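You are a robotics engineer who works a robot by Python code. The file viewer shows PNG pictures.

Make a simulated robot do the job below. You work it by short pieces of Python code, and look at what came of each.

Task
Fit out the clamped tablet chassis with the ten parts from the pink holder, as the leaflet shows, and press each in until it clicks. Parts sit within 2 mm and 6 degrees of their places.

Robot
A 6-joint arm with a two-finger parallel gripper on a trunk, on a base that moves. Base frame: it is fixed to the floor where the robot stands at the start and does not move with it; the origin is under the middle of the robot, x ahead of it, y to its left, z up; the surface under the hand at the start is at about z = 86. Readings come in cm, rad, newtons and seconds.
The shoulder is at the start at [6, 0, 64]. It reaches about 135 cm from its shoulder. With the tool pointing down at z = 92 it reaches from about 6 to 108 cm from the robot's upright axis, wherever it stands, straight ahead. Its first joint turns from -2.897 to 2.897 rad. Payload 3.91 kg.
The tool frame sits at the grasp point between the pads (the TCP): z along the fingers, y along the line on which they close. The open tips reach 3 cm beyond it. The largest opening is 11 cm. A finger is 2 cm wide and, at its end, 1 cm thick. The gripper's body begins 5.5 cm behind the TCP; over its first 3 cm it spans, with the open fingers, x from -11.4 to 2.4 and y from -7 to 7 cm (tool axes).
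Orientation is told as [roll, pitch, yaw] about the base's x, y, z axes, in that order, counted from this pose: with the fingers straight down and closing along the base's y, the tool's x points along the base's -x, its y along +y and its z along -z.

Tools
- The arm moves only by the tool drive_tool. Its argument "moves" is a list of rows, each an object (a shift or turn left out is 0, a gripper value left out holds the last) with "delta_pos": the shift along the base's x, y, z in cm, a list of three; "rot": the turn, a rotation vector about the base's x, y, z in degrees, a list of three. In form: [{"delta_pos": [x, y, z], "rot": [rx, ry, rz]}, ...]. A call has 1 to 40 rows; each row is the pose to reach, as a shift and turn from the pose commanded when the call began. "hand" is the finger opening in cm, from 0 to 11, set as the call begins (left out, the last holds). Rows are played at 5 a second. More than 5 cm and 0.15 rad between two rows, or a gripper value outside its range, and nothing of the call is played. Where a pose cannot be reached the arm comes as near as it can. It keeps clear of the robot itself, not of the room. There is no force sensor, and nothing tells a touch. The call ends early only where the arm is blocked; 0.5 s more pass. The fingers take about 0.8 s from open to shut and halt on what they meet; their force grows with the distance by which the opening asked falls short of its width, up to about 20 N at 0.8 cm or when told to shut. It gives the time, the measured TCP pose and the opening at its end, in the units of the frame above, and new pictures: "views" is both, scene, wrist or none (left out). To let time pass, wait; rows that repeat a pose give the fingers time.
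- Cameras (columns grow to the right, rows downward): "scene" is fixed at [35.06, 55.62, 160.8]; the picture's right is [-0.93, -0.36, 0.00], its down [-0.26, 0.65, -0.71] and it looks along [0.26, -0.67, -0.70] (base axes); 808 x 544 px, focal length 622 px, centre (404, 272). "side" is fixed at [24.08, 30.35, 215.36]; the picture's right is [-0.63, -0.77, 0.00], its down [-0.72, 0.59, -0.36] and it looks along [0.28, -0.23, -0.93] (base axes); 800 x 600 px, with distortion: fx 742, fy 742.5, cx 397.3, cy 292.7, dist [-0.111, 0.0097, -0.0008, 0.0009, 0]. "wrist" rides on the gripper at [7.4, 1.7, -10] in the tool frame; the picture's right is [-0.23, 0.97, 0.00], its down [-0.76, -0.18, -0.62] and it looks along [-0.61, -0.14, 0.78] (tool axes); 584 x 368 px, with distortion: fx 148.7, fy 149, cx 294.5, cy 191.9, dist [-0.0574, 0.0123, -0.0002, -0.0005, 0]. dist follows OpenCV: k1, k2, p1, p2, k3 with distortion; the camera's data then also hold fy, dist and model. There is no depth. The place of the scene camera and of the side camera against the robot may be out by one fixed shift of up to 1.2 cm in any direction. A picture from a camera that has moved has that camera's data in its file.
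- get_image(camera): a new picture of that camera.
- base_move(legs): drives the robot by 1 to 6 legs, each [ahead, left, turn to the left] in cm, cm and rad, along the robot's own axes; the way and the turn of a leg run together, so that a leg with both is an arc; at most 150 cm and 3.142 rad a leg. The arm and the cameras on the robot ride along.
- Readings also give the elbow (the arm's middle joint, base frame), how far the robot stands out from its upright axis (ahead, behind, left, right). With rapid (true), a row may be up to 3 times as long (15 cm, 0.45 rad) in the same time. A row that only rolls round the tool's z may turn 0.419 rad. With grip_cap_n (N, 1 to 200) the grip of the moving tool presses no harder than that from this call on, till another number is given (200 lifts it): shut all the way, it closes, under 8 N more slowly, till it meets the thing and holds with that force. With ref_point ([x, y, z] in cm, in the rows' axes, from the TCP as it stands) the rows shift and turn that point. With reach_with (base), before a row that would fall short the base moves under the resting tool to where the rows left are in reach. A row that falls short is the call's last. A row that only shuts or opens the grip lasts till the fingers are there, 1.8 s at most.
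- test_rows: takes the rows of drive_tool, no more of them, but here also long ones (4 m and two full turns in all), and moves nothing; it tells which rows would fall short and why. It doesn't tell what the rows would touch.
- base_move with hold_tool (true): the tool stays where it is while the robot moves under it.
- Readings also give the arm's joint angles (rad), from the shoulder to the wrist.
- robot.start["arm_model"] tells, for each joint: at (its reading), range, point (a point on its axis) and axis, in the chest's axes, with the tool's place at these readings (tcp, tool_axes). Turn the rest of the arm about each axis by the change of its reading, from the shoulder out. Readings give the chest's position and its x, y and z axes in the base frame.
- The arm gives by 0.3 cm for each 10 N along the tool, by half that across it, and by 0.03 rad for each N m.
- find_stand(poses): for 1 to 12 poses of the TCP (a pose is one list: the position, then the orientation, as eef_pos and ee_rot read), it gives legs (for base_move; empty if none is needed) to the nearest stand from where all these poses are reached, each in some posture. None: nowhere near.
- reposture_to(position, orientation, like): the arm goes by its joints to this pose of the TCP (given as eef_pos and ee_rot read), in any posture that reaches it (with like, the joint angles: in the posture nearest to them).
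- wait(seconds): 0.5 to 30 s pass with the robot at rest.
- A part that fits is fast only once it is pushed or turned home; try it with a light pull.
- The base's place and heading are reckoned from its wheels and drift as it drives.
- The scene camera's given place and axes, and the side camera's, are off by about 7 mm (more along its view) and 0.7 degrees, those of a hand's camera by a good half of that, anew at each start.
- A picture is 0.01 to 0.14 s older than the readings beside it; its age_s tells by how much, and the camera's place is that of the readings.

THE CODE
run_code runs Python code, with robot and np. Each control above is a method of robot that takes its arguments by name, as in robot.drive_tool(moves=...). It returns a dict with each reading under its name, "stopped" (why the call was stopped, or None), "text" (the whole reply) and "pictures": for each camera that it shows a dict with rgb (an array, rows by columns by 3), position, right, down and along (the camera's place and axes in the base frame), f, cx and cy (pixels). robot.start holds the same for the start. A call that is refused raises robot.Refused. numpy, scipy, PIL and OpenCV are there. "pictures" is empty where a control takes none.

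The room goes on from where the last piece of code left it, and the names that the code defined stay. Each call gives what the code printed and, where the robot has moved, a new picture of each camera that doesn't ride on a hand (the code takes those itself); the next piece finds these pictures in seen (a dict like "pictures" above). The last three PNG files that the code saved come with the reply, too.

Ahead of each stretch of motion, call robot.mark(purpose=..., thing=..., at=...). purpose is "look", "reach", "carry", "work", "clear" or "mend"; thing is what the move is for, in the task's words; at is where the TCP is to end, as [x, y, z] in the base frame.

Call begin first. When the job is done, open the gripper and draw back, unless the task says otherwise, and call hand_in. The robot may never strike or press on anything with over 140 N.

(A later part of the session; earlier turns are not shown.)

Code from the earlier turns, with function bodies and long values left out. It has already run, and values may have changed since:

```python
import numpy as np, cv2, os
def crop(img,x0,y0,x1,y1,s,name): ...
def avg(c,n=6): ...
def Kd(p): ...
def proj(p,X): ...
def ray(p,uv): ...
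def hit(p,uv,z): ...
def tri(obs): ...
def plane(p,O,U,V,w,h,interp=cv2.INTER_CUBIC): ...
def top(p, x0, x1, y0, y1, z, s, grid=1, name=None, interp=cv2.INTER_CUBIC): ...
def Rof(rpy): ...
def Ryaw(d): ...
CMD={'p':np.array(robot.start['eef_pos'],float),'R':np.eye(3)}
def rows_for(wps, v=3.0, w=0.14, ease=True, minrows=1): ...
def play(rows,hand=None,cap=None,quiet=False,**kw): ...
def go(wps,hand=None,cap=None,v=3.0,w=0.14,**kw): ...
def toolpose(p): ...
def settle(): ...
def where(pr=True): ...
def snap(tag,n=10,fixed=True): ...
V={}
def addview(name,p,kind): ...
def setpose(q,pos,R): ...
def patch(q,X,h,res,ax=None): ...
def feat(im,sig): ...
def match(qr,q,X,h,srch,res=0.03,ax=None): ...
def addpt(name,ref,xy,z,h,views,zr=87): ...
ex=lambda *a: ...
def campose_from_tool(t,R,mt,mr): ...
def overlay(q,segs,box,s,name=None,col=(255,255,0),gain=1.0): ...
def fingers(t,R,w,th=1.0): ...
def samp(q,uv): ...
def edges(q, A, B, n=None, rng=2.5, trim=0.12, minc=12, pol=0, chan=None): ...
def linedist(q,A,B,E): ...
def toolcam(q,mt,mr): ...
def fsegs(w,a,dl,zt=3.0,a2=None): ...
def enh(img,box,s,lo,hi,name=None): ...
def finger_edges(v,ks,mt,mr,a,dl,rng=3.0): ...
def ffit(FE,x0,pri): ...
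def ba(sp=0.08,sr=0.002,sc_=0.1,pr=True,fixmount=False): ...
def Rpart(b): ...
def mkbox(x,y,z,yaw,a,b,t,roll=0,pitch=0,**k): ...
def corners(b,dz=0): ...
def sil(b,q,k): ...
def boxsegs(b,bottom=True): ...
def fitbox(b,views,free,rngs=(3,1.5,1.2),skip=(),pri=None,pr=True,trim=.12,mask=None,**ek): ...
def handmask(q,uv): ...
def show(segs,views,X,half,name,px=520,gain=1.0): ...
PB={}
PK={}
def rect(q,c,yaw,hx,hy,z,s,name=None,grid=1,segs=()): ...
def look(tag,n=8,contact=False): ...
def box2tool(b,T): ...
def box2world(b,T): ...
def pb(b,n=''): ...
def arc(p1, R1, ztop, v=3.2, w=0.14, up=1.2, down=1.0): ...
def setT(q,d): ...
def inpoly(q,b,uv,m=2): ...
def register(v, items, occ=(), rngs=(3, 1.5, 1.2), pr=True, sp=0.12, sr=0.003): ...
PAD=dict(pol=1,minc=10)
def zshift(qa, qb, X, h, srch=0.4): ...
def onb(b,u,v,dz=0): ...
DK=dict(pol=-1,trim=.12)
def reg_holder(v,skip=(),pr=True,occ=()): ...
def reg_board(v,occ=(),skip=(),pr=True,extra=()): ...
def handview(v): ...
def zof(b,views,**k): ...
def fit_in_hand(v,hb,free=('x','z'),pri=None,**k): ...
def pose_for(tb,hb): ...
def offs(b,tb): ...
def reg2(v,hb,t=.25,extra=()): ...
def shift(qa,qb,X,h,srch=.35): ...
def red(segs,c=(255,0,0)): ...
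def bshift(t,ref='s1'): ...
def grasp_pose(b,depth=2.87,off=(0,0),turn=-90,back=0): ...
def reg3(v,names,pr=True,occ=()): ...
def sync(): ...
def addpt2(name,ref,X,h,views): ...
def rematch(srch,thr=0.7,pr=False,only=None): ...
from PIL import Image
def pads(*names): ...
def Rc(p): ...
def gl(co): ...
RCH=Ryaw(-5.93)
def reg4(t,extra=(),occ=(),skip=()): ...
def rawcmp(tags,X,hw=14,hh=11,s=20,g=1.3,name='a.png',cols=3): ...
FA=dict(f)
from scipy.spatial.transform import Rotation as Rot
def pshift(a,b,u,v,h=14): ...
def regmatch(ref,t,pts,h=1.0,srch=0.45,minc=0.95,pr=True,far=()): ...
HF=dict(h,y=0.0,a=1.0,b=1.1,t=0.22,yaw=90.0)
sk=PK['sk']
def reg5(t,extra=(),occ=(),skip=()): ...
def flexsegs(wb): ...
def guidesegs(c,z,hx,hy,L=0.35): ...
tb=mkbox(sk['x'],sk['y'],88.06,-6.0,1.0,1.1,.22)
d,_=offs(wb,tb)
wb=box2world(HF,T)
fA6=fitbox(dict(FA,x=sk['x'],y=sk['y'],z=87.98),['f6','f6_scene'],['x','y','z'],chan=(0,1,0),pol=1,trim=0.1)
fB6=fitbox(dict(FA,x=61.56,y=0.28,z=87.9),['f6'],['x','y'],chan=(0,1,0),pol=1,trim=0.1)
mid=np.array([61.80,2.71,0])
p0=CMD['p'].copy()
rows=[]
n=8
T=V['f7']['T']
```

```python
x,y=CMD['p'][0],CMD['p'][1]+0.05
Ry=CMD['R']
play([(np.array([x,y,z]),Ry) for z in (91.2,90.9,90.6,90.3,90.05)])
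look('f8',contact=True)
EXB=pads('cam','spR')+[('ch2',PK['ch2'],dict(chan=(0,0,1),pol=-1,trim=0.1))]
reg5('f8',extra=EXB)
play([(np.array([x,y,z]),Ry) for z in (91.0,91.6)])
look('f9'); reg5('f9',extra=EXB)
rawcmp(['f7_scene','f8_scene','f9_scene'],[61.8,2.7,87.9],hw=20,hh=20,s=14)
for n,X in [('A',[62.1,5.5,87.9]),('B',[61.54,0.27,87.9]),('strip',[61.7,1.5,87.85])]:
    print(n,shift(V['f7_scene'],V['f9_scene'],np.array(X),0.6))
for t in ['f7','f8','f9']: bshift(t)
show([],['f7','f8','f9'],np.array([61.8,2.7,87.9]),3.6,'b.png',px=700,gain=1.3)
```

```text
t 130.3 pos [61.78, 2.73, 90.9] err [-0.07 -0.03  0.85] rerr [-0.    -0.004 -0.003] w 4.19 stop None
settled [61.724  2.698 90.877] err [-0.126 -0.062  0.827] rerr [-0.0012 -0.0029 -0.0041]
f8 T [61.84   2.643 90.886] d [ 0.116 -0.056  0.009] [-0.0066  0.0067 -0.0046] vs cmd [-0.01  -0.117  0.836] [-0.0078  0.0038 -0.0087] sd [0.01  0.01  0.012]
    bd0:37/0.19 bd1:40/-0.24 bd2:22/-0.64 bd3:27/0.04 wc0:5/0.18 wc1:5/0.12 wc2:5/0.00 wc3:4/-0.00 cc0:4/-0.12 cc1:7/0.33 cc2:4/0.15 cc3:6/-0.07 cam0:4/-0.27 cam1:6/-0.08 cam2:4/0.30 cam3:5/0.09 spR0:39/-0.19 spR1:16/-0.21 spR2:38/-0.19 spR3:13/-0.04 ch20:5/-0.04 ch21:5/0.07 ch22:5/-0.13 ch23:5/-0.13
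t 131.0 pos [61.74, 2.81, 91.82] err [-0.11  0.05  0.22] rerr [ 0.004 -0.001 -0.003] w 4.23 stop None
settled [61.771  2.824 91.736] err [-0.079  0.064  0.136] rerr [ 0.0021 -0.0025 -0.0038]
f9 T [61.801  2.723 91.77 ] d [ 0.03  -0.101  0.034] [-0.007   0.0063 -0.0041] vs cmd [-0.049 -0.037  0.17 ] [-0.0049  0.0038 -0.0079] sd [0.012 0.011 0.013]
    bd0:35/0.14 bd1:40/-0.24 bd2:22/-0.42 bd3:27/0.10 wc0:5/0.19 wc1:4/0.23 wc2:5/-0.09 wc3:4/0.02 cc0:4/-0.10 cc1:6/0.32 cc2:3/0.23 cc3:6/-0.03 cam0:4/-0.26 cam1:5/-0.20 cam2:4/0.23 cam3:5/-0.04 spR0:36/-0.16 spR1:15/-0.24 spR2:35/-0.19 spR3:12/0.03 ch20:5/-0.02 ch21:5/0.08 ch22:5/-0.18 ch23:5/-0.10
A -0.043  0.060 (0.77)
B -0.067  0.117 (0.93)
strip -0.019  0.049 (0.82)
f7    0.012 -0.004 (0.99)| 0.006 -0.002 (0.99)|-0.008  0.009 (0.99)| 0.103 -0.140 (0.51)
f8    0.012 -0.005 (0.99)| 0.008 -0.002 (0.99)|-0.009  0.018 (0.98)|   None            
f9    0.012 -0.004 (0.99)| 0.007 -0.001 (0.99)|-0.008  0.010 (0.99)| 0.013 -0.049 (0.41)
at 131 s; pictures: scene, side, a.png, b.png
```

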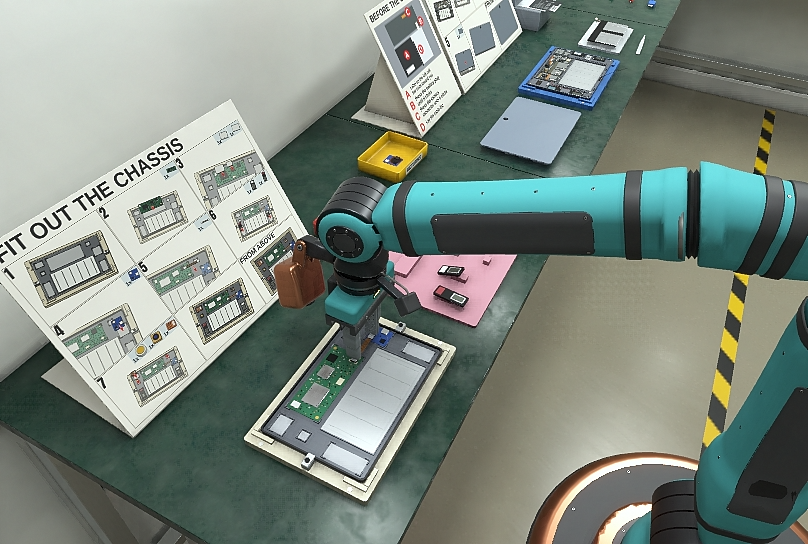

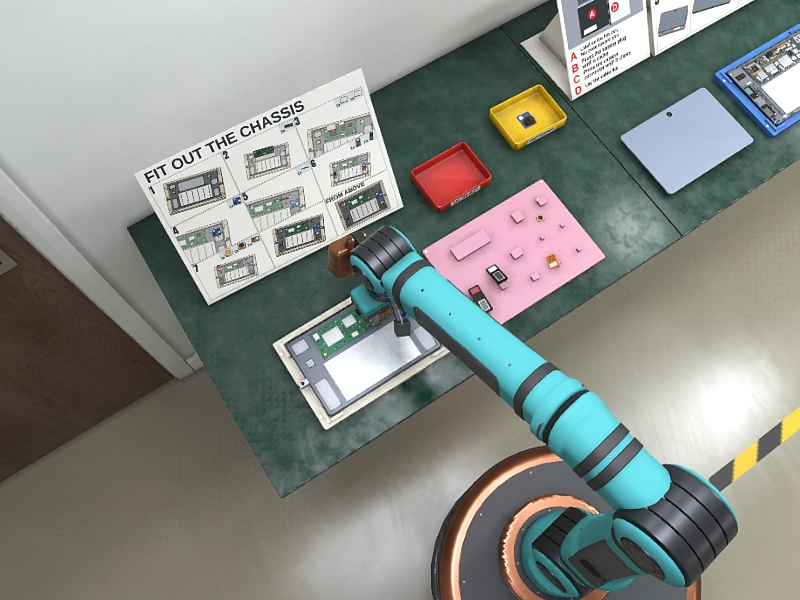

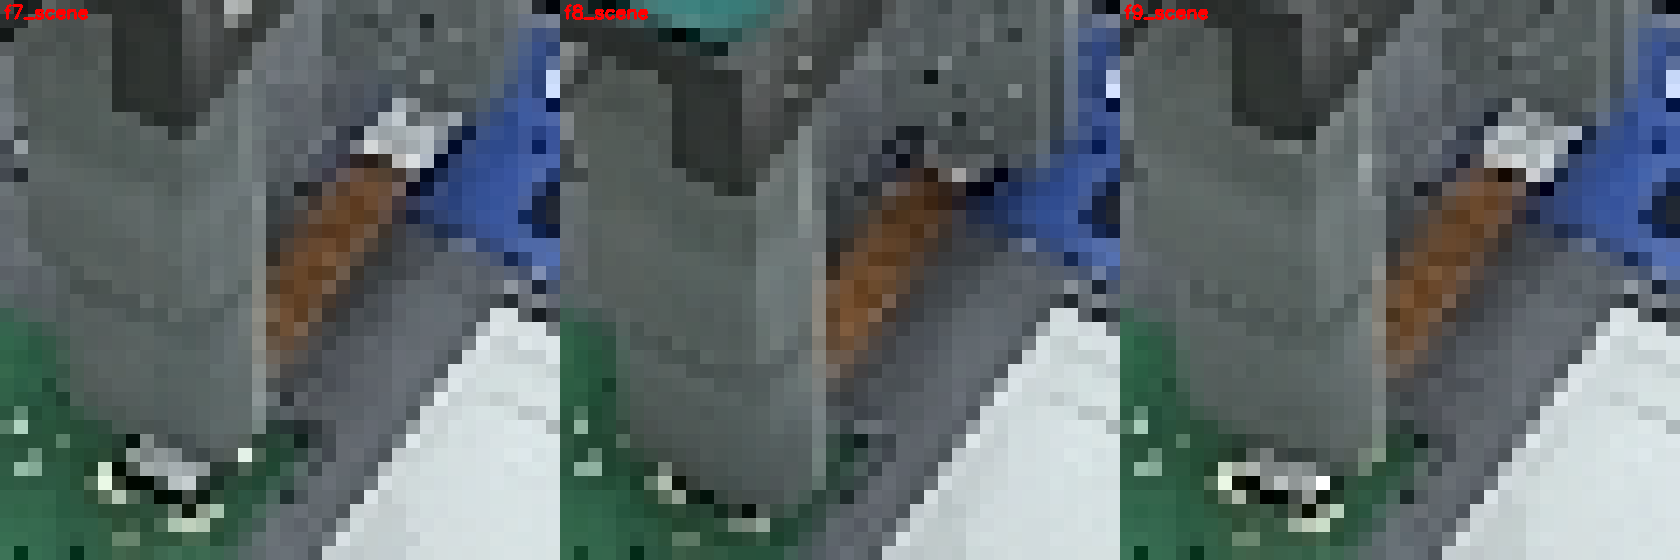

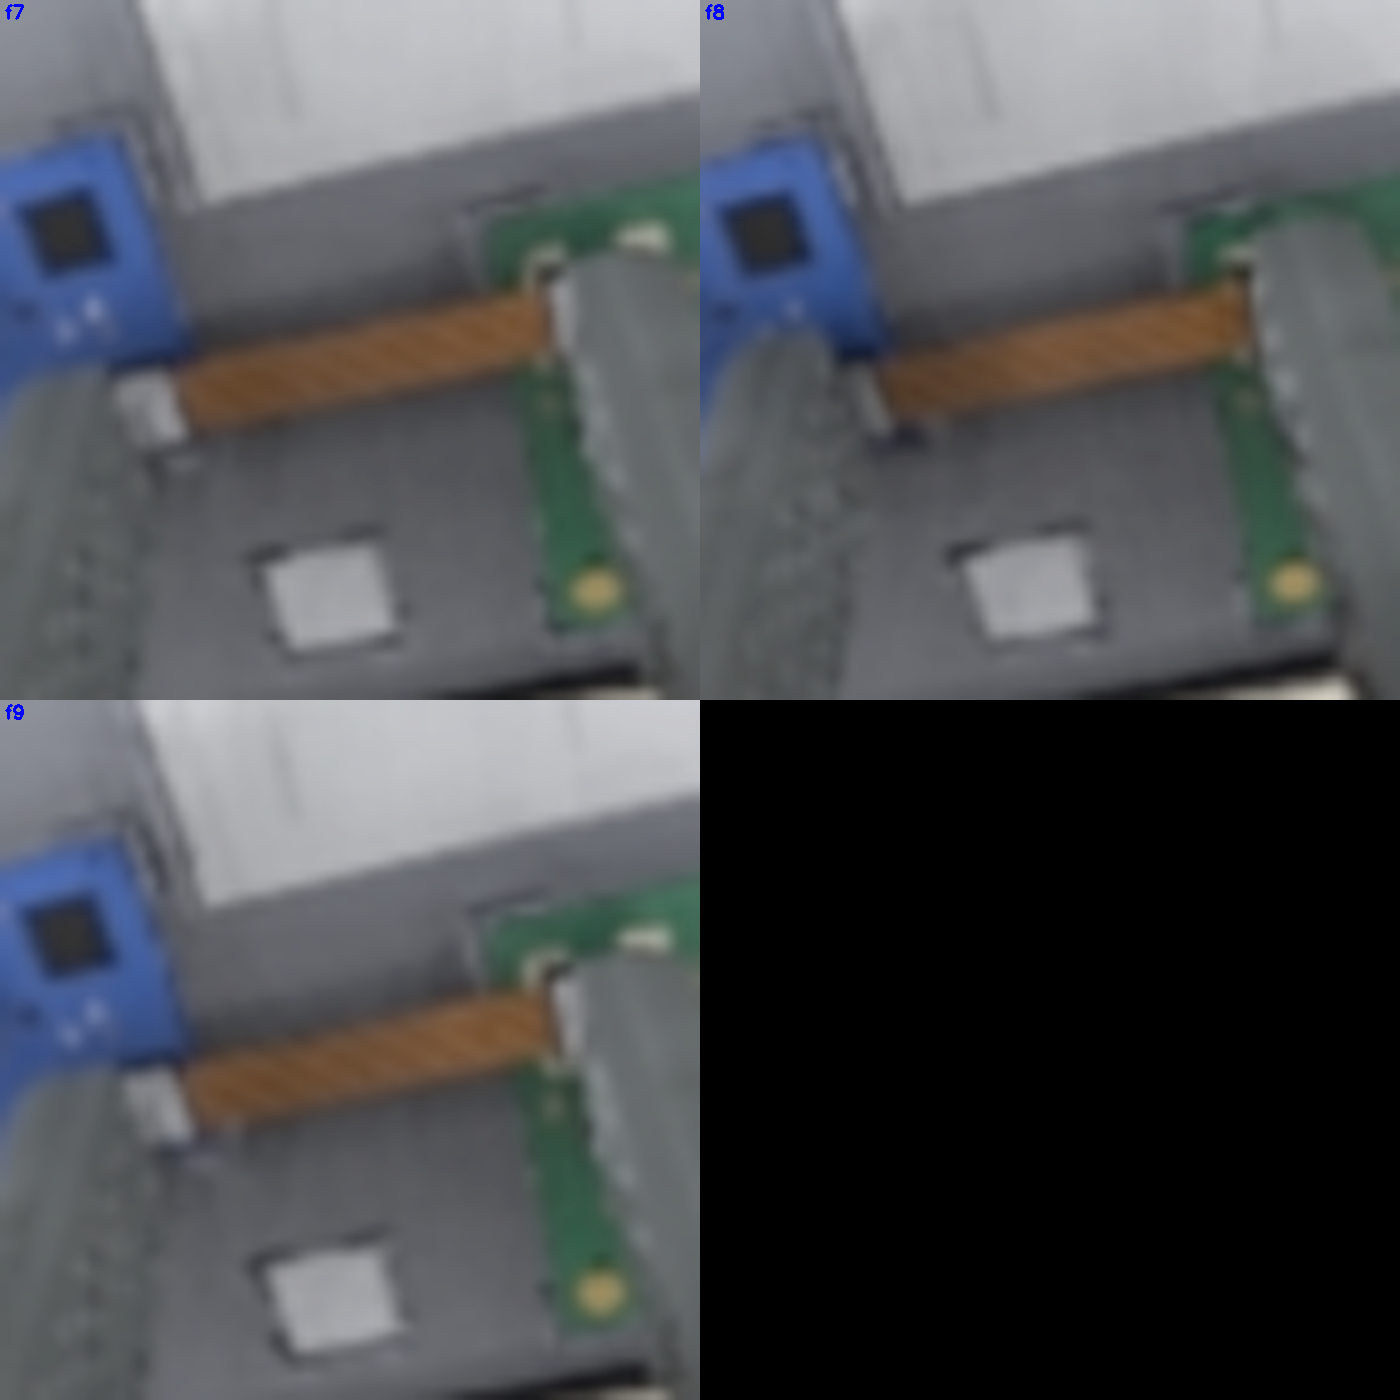

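```python
bL=dict(PB['spL'],roll=0,pitch=0)
pg,Rg=grasp_pose(bL,depth=2.87,turn=0); print(pg,np.round(Rg,3))
robot.mark(purpose='reach',thing='red speaker',at=[float(v) for v in pg])
play(arc(pg+np.array([0.05,0.03,0.6]),Rg,93.2,v=3.6,up=0.6),hand=3.4,cap=200)
look('g1')
reg3('g1',['plate','spL','spR','sim'])
T=V['g1']['T']; pb(box2tool(bL,T))
show(red(boxsegs(bL)+boxsegs(PB['spR'])),['g1','g1_scene'],np.array([53.8,-15,87.4]),5.5,'a.png',px=800)
Image.fromarray(V['g1']['rgb']).resize((1168,736),Image.LANCZOS).save('b.png')
```

```text
[ 53.04978777 -12.53518297  90.53553949] [[ 0.984  0.176  0.   ]
 [-0.176  0.984  0.   ]
 [ 0.     0.     1.   ]]
t 133.4 pos [52.8, -12.63, 91.35] err [-0.3  -0.12  0.21] rerr [ 0.004 -0.001 -0.001] w 3.33 stop None
settled [ 52.976 -12.674  91.228] err [-0.124 -0.168  0.092] rerr [ 0.0027 -0.0018 -0.0033]
g1 T [ 52.934 -12.799  91.173] d [-0.042 -0.125 -0.055] [ 0.0004 -0.0008  0.0022] vs cmd [-0.165 -0.293  0.037] [ 0.0031 -0.0026 -0.0011] sd [0.018 0.011 0.026]
    plate0:14/0.09 plate1:40/0.07 plate2:27/-0.02 spL0:27/-0.14 spL1:15/-0.22 spL2:32/-0.07 spL3:12/-0.23 spR1:6/-0.03 spR2:3/-0.03 sim0:9/-0.12 sim1:10/-0.04 sim2:10/0.17 sim3:9/-0.03
 x=0.060 y=0.267 z=-3.508 yaw=0.061 roll=-0.199 pitch=0.115 a=5.572 b=2.160 t=0.405
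at 133 s; pictures: scene, side, a.png, b.png
```

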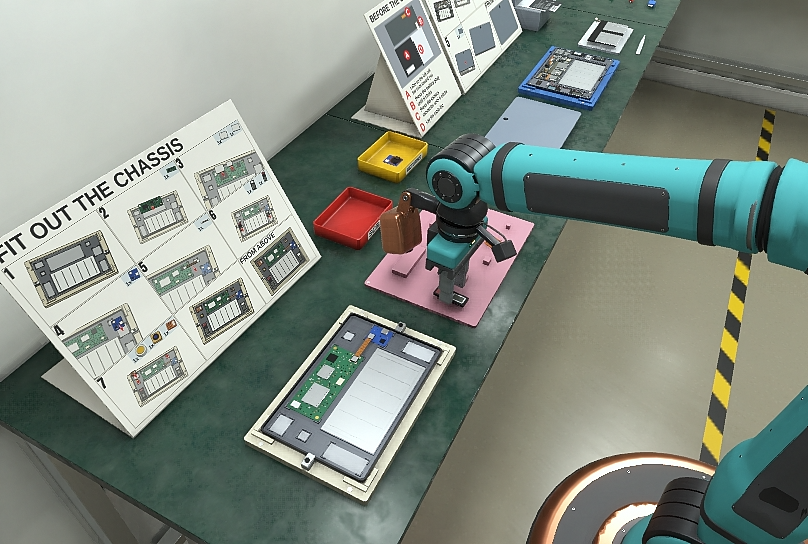

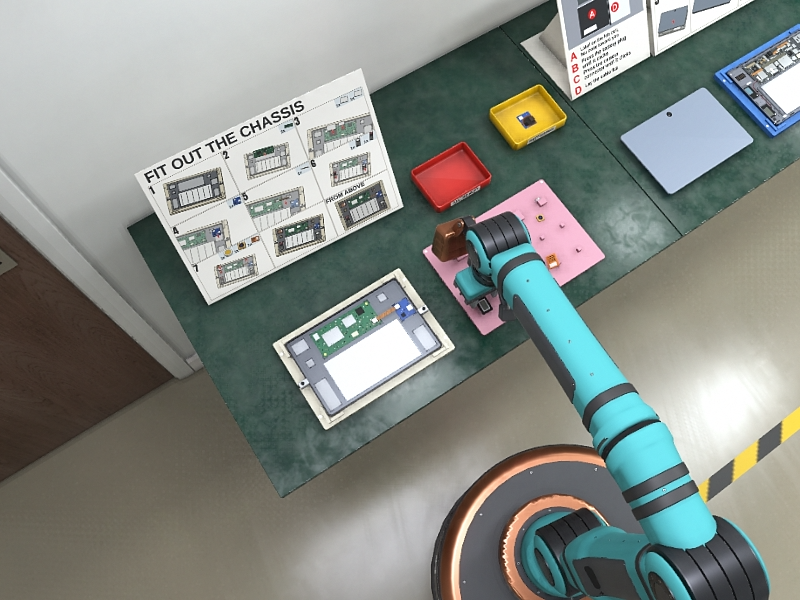

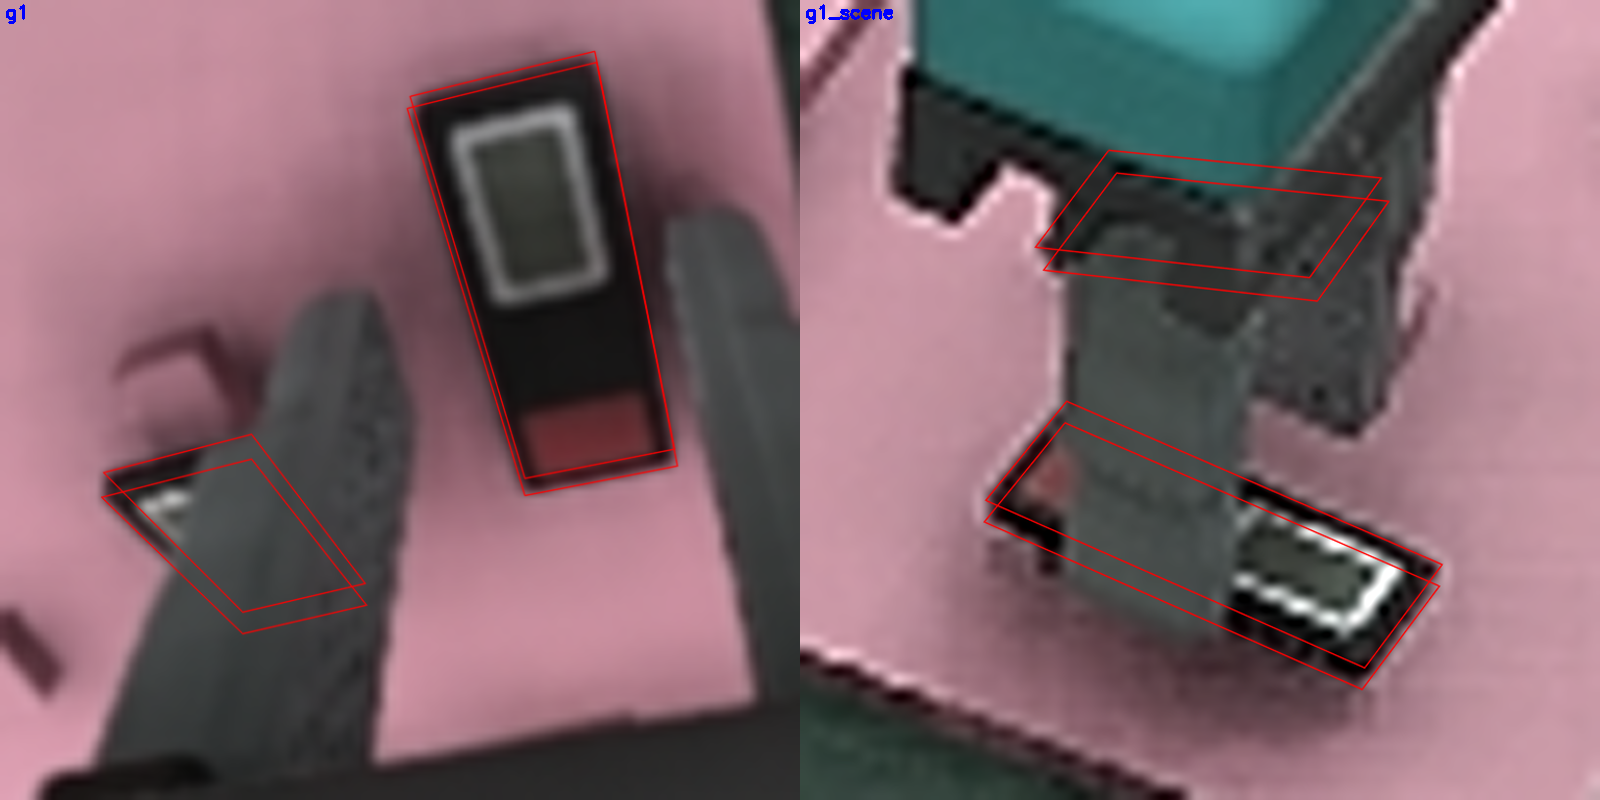

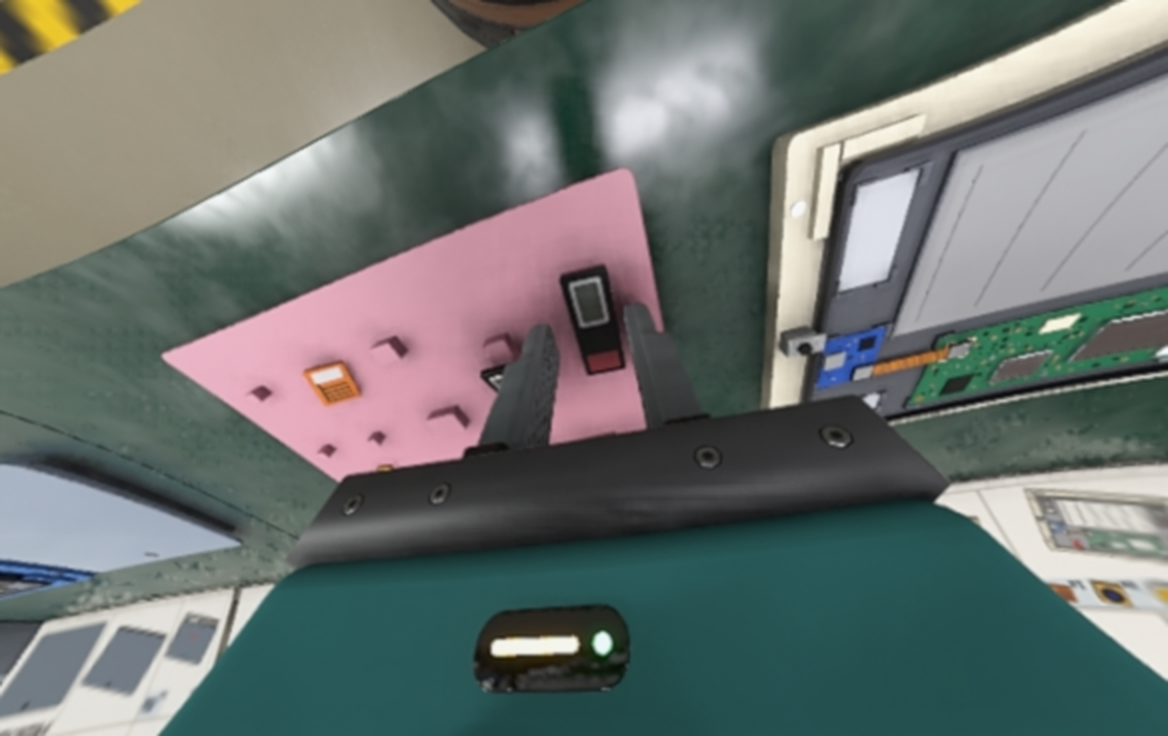

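```python
h=box2tool(bL,T)
d=T[1]@np.array([h['x'],h['y'],h['z']+2.86])
go([(CMD['p']+d,CMD['R'])],v=0.7)
look('g2'); reg3('g2',['plate','spL','sim']); pb(box2tool(bL,V['g2']['T']))
h=box2tool(bL,V['g2']['T'])
if abs(h['y'])<0.12 and -2.92<h['z']<-2.76:
    play([(CMD['p'],CMD['R'])],hand=0,cap=9)
    look('g3'); reg3('g3',['plate','sim']); print(V['g3']['w'])
    T=V['g3']['T']
    hL=fitbox(bL,['g3'],['x','y','yaw'],**DK); HL=box2tool(hL,T); pb(HL)
    show(red(boxsegs(hL)),['g3','g3_scene'],np.array([53.05,-12.5,87.4]),4,'a.png',px=800)
```

```text
t 134.1 pos [53.07, -12.34, 90.64] err [-0.14 -0.09  0.15] rerr [ 0.004 -0.001 -0.001] w 3.33 stop None
settled [ 53.046 -12.417  90.538] err [-0.162 -0.167  0.049] rerr [ 0.0037 -0.0021 -0.001 ]
g2 T [ 53.065 -12.479  90.489] d [ 0.019 -0.062 -0.048] [-0.0009 -0.0008  0.0004] vs cmd [-0.143 -0.228  0.001] [ 0.0028 -0.0029 -0.0006] sd [0.018 0.012 0.029]
    plate0:13/0.24 plate1:40/-0.00 plate2:28/-0.10 spL0:31/-0.42 spL1:15/-0.14 spL2:33/-0.09 spL3:12/-0.16 sim0:9/-0.10 sim1:11/-0.02 sim2:10/0.20 sim3:10/-0.05
 x=-0.012 y=-0.067 z=-2.823 yaw=0.031 roll=-0.185 pitch=0.135 a=5.572 b=2.160 t=0.405
t 135.4 pos [53.08, -12.3, 90.62] err [-0.13 -0.05  0.13] rerr [ 0.004  0.001 -0.001] w 2.13 stop None
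settled [ 52.999 -12.33   90.428] err [-0.209 -0.079 -0.06 ] rerr [ 0.0029  0.0024 -0.0017]
g3 T [ 53.098 -12.429  90.41 ] d [ 0.1   -0.099 -0.018] [-0.0015  0.0003  0.0006] vs cmd [-0.109 -0.178 -0.078] [ 0.0014  0.0026 -0.0011] sd [0.024 0.018 0.038]
    plate0:13/0.06 plate1:40/-0.02 plate2:28/-0.04 sim0:9/-0.05 sim1:11/0.00 sim2:10/0.08 sim3:10/-0.06
2.13
x=53.104±0.010 y=-12.412±0.010 yaw=-9.733±0.301
    g30:8/-0.12 g31:16/-0.12 g32:14/-0.20 g33:12/-0.38
 x=0.010 y=0.015 z=-2.744 yaw=0.448 roll=-0.055 pitch=-0.163 a=5.572 b=2.160 t=0.405
at 135 s; pictures: scene, side, a.png
```

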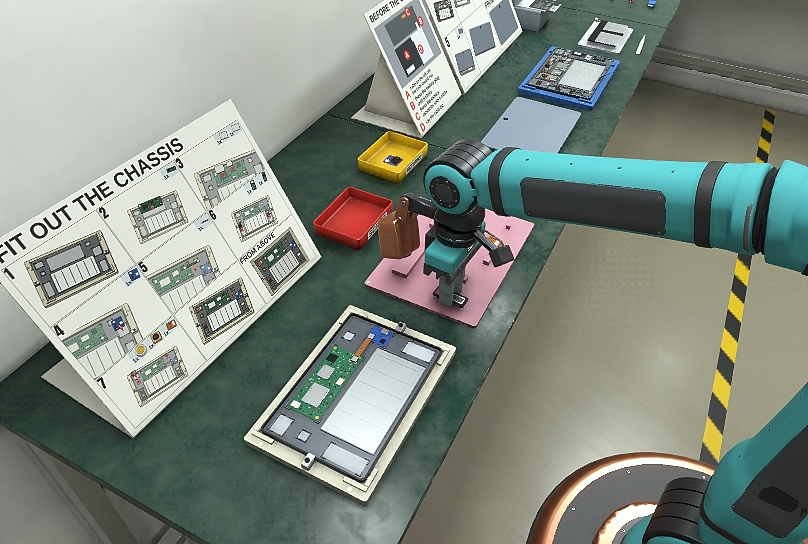

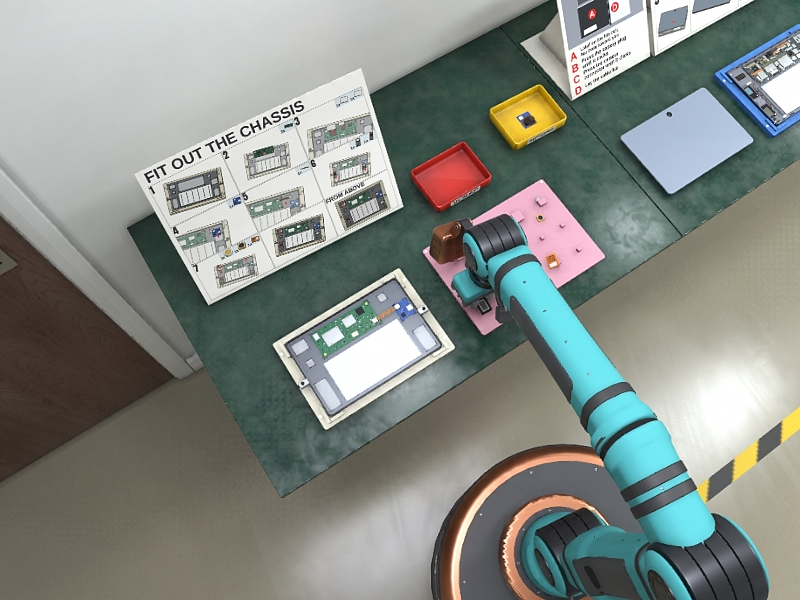

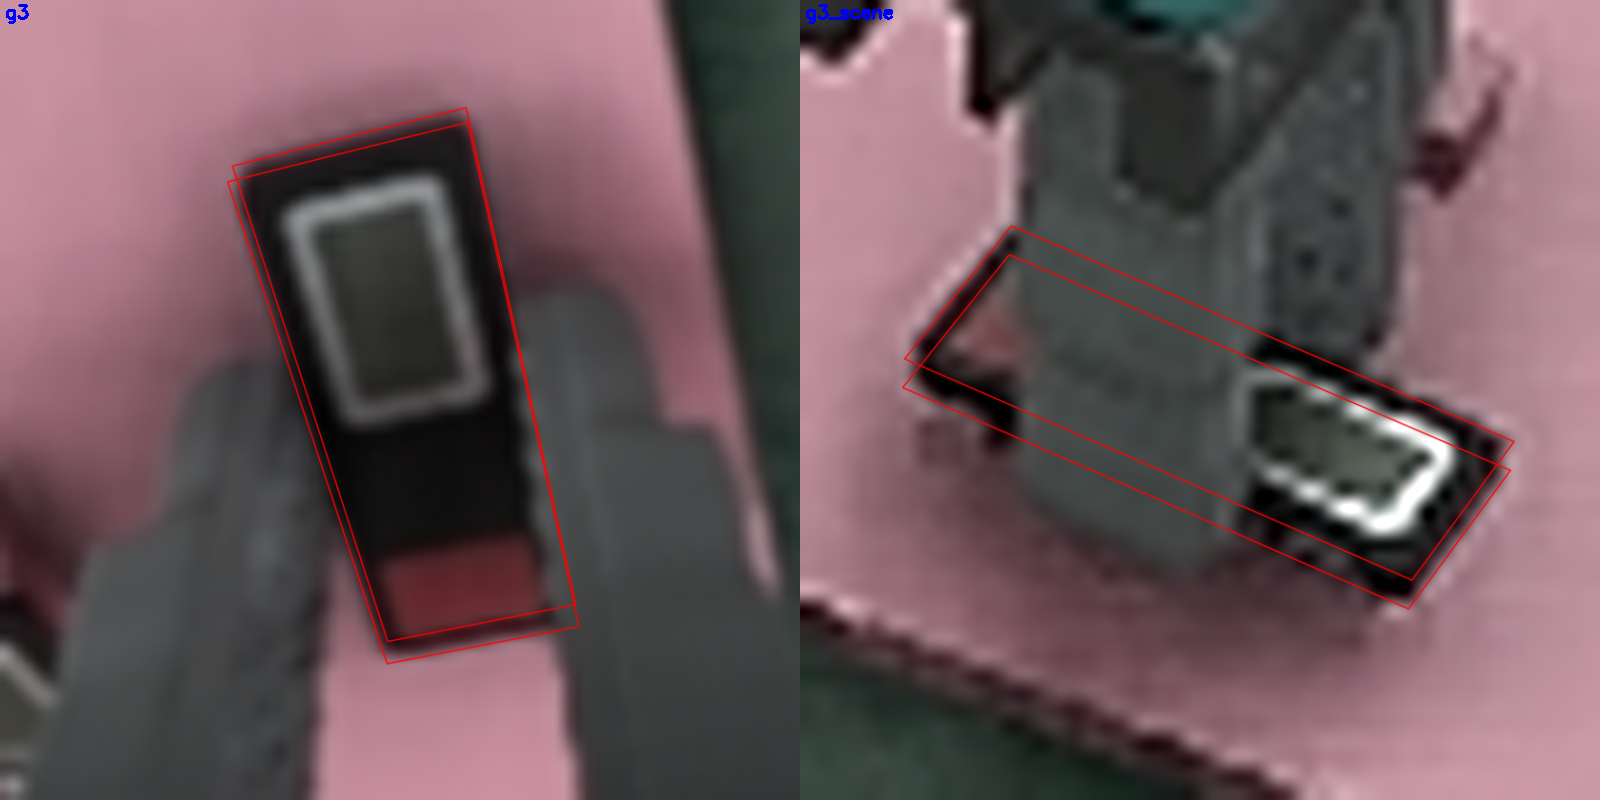

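```python
pts2=[(50.4,-28.4,87.2),(50.05,-23.7,87.2),(55.85,-24.5,87.2),(53.0,-18.0,87.2),(49.7,-34.0,87.2),(53.9,0.1,87.4),(60.5,-0.4,87.6),(58.3,-2.9,88.5),(50.0,-2.5,87.2),(47.9,-9.5,86.4),(62.3,9.6,87.7)]
T=regmatch('g2','g3',pts2,h=1.2)
hL=fitbox(bL,['g3'],['x','y'],**DK); HL=box2tool(hL,T); pb(HL)
HL.update(y=0.0,yaw=0.0,a=5.6,b=2.2,t=0.4)
pk=PK['spL']; tb=mkbox(pk['x'],pk['y'],88.12,-5.93,5.6,2.2,0.4)
p,R=pose_for(tb,HL)
robot.mark(purpose='carry',thing='red speaker',at=[float(v) for v in p])
play(arc(p+np.array([0.08,0.08,0.7]),R,93.8,v=3.8))
look('g4')
EXL=pads('sim','coin')+[('bay',PK['bay'],PAD)]
reg5('g4',extra=EXL,occ=[box2world(HL,V['g4']['T'])])
T=V['g4']['T']; wb=box2world(HL,T); pb(wb); offs(wb,tb)
show(red(boxsegs(wb))+red(boxsegs(pk,False),(0,255,0)),['g4','g4_scene'],np.array([pk['x'],pk['y'],88.0]),4.2,'a.png',px=800)
Image.fromarray(V['g4']['rgb']).resize((1168,736),Image.LANCZOS).save('b.png')
```

```text
g3 T [ 53.076 -12.441  90.471] d [ 0.0774 -0.1109  0.0428  0.0015 -0.0015  0.0014] n 10 res px [ 0.03 -0.01 -0.01  0.    0.12  0.03 -0.07 -0.06 -0.12  0.47  0.05  0.02
 -0.01 -0.    0.04 -0.01 -0.04  0.02  0.02 -0.04]
x=53.104±0.009 y=-12.427±0.009
    g30:9/-0.21 g31:15/-0.10 g32:14/-0.12 g33:11/-0.13
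 x=0.030 y=0.007 z=-2.805 yaw=0.016 roll=-0.238 pitch=-0.093 a=5.572 b=2.160 t=0.405
t 138.6 pos [56.74, 20.27, 92.04] err [0.06 0.12 0.41] rerr [ 0.002  0.    -0.005] w 2.13 stop None
settled [56.663 20.103 91.984] err [-0.016 -0.045  0.359] rerr [ 0.0026 -0.0023 -0.0054]
g4 T [56.781 20.024 91.89 ] d [ 0.118 -0.08  -0.095] [ 0.0016 -0.      0.004 ] vs cmd [ 0.102 -0.125  0.264] [ 0.0042 -0.0023 -0.0014] sd [0.029 0.017 0.037]
    bd0:8/0.18 bd1:24/-0.16 bd2:3/0.10 cc0:3/0.00 cc1:4/0.59 cc2:3/0.33 cc3:3/-0.06 coin0:3/-0.36 coin1:4/-0.16 coin2:3/-0.07 coin3:4/-0.02 bay0:7/0.22 bay1:40/-0.04 bay2:33/0.04 bay3:31/-0.02
 x=56.814 y=20.044 z=89.084 yaw=-6.011 roll=0.250 pitch=-0.105 a=5.600 b=2.200 t=0.400
to go [-0.188  0.033 -0.964] deg [-0.24  0.13  0.08]
at 139 s; pictures: scene, side, a.png, b.png
```

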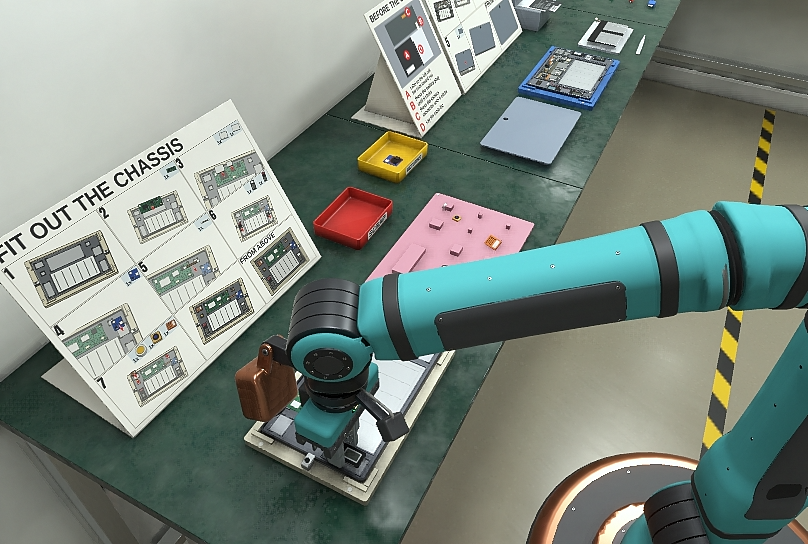

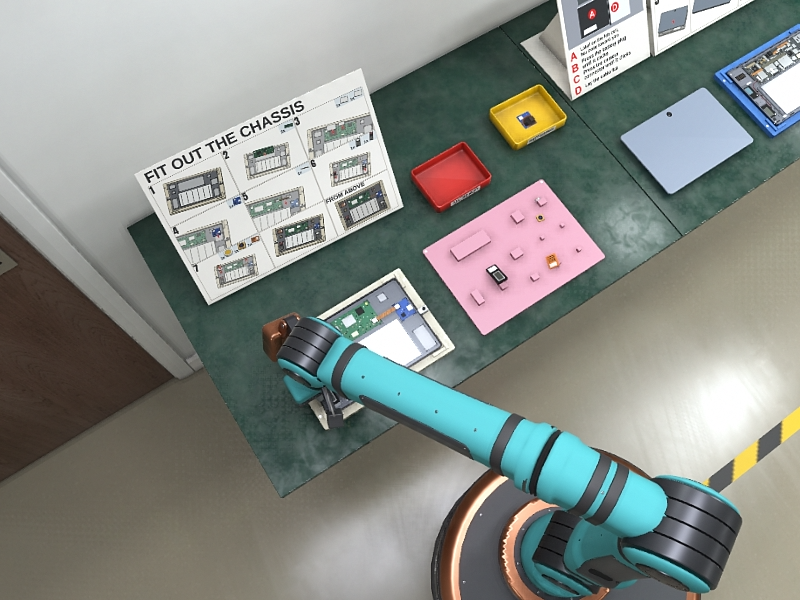

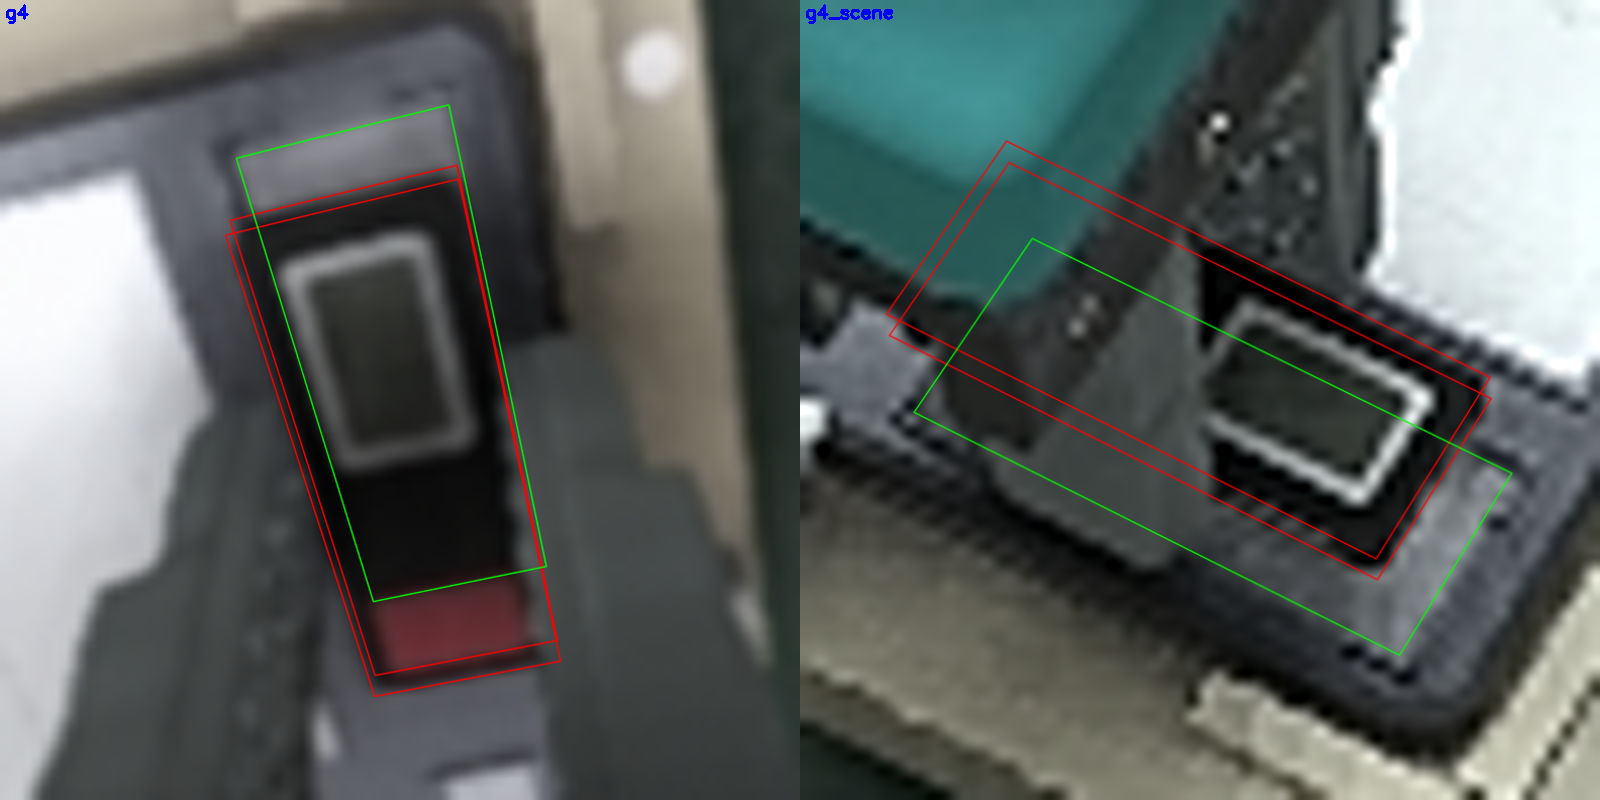

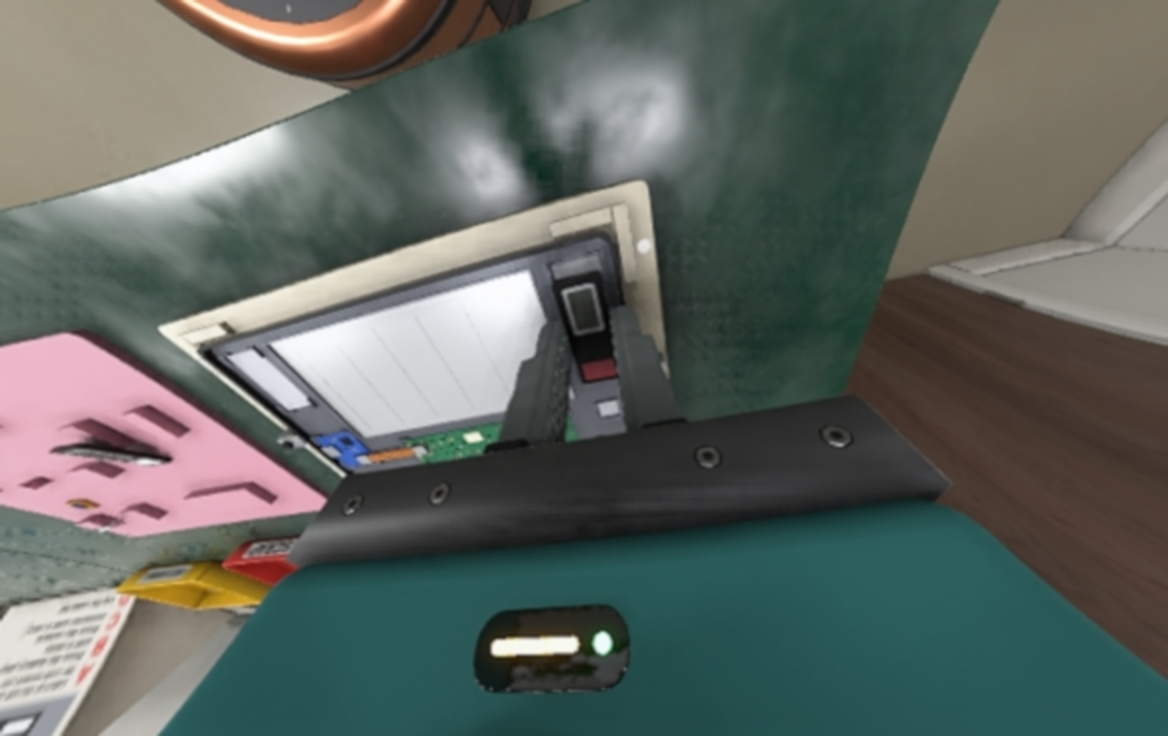

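```python
EXL=pads('sim','coin','spL','spR')+[('bay',PK['bay'],PAD)]
reg5('g4',extra=EXL,occ=[box2world(HL,V['g4']['T'])])
T=V['g4']['T']; wb=box2world(HL,T); pb(wb)
tb['z']=88.15
d,_=offs(wb,tb)
go([(CMD['p']+d,CMD['R'])],v=0.6)
look('g5')
for i in range(2): reg5('g5',extra=EXL,occ=[box2world(HL,V['g5']['T'])])
T=V['g5']['T']; wb=box2world(HL,T); pb(wb); offs(wb,tb)
show(red(boxsegs(wb))+red(boxsegs(pk,False),(0,255,0)),['g5','g5_scene'],np.array([pk['x']-1,pk['y'],87.8]),3.0,'a.png',px=800,gain=1.5)
show([],['g5','g5_scene'],np.array([pk['x']-1,pk['y'],87.8]),3.0,'b.png',px=800,gain=2)
```

```text
g4 T [56.811 20.049 91.908] d [ 0.147 -0.054 -0.076] [ 0.001   0.0024 -0.0003] vs cmd [ 0.132 -0.099  0.282] [ 0.0036  0.0001 -0.0058] sd [0.019 0.017 0.035]
    bd0:8/0.11 bd1:24/-0.05 bd2:4/0.33 cc0:3/-0.06 cc1:4/0.65 cc2:3/0.41 cc3:3/-0.13 coin0:3/-0.38 coin1:4/-0.27 coin2:3/-0.04 coin3:4/0.07 spL1:12/0.09 spR0:20/0.11 spR1:7/-0.40 spR2:20/-0.07 spR3:6/0.12 bay0:7/0.41 bay1:40/0.19 bay2:33/0.15 bay3:30/-0.12
 x=56.837 y=20.068 z=89.102 yaw=-6.261 roll=0.202 pitch=0.029 a=5.600 b=2.200 t=0.400
to go [-0.211  0.009 -0.952] deg [-0.2  -0.01  0.33]
t 139.3 pos [56.46, 20.36, 90.95] err [-0.01  0.2   0.28] rerr [ 0.004 -0.002 -0.005] w 2.13 stop None
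settled [56.384 20.315 90.849] err [-0.084  0.157  0.176] rerr [ 0.0032 -0.0031 -0.0047]
g5 T [56.471 20.115 90.84 ] d [ 0.088 -0.199 -0.009] [-0.0011  0.0001 -0.0021] vs cmd [ 0.004 -0.042  0.167] [ 0.0021 -0.003  -0.0068] sd [0.032 0.02  0.04 ]
    bd1:23/-0.04 cc1:4/0.38 coin0:3/0.04 coin1:5/-0.36 coin2:3/-0.03 spR0:21/0.11 spR1:7/-0.19 spR2:21/-0.06 spR3:6/0.09 bay1:40/0.21 bay2:34/0.24 bay3:30/-0.12
g5 T [56.471 20.115 90.84 ] d [ 0.088 -0.199 -0.009] [-0.0011  0.0001 -0.0021] vs cmd [ 0.004 -0.042  0.167] [ 0.0021 -0.003  -0.0068] sd [0.032 0.02  0.04 ]
    bd1:23/-0.04 cc1:4/0.38 coin0:3/0.04 coin1:5/-0.36 coin2:3/-0.03 spR0:21/0.11 spR1:7/-0.19 spR2:21/-0.06 spR3:6/0.09 bay1:40/0.21 bay2:34/0.24 bay3:30/-0.12
 x=56.506 y=20.130 z=88.035 yaw=-6.318 roll=0.136 pitch=-0.158 a=5.600 b=2.200 t=0.400
to go [ 0.12  -0.052  0.115] deg [-0.12  0.17  0.39]
at 139 s; pictures: scene, side, a.png, b.png
```

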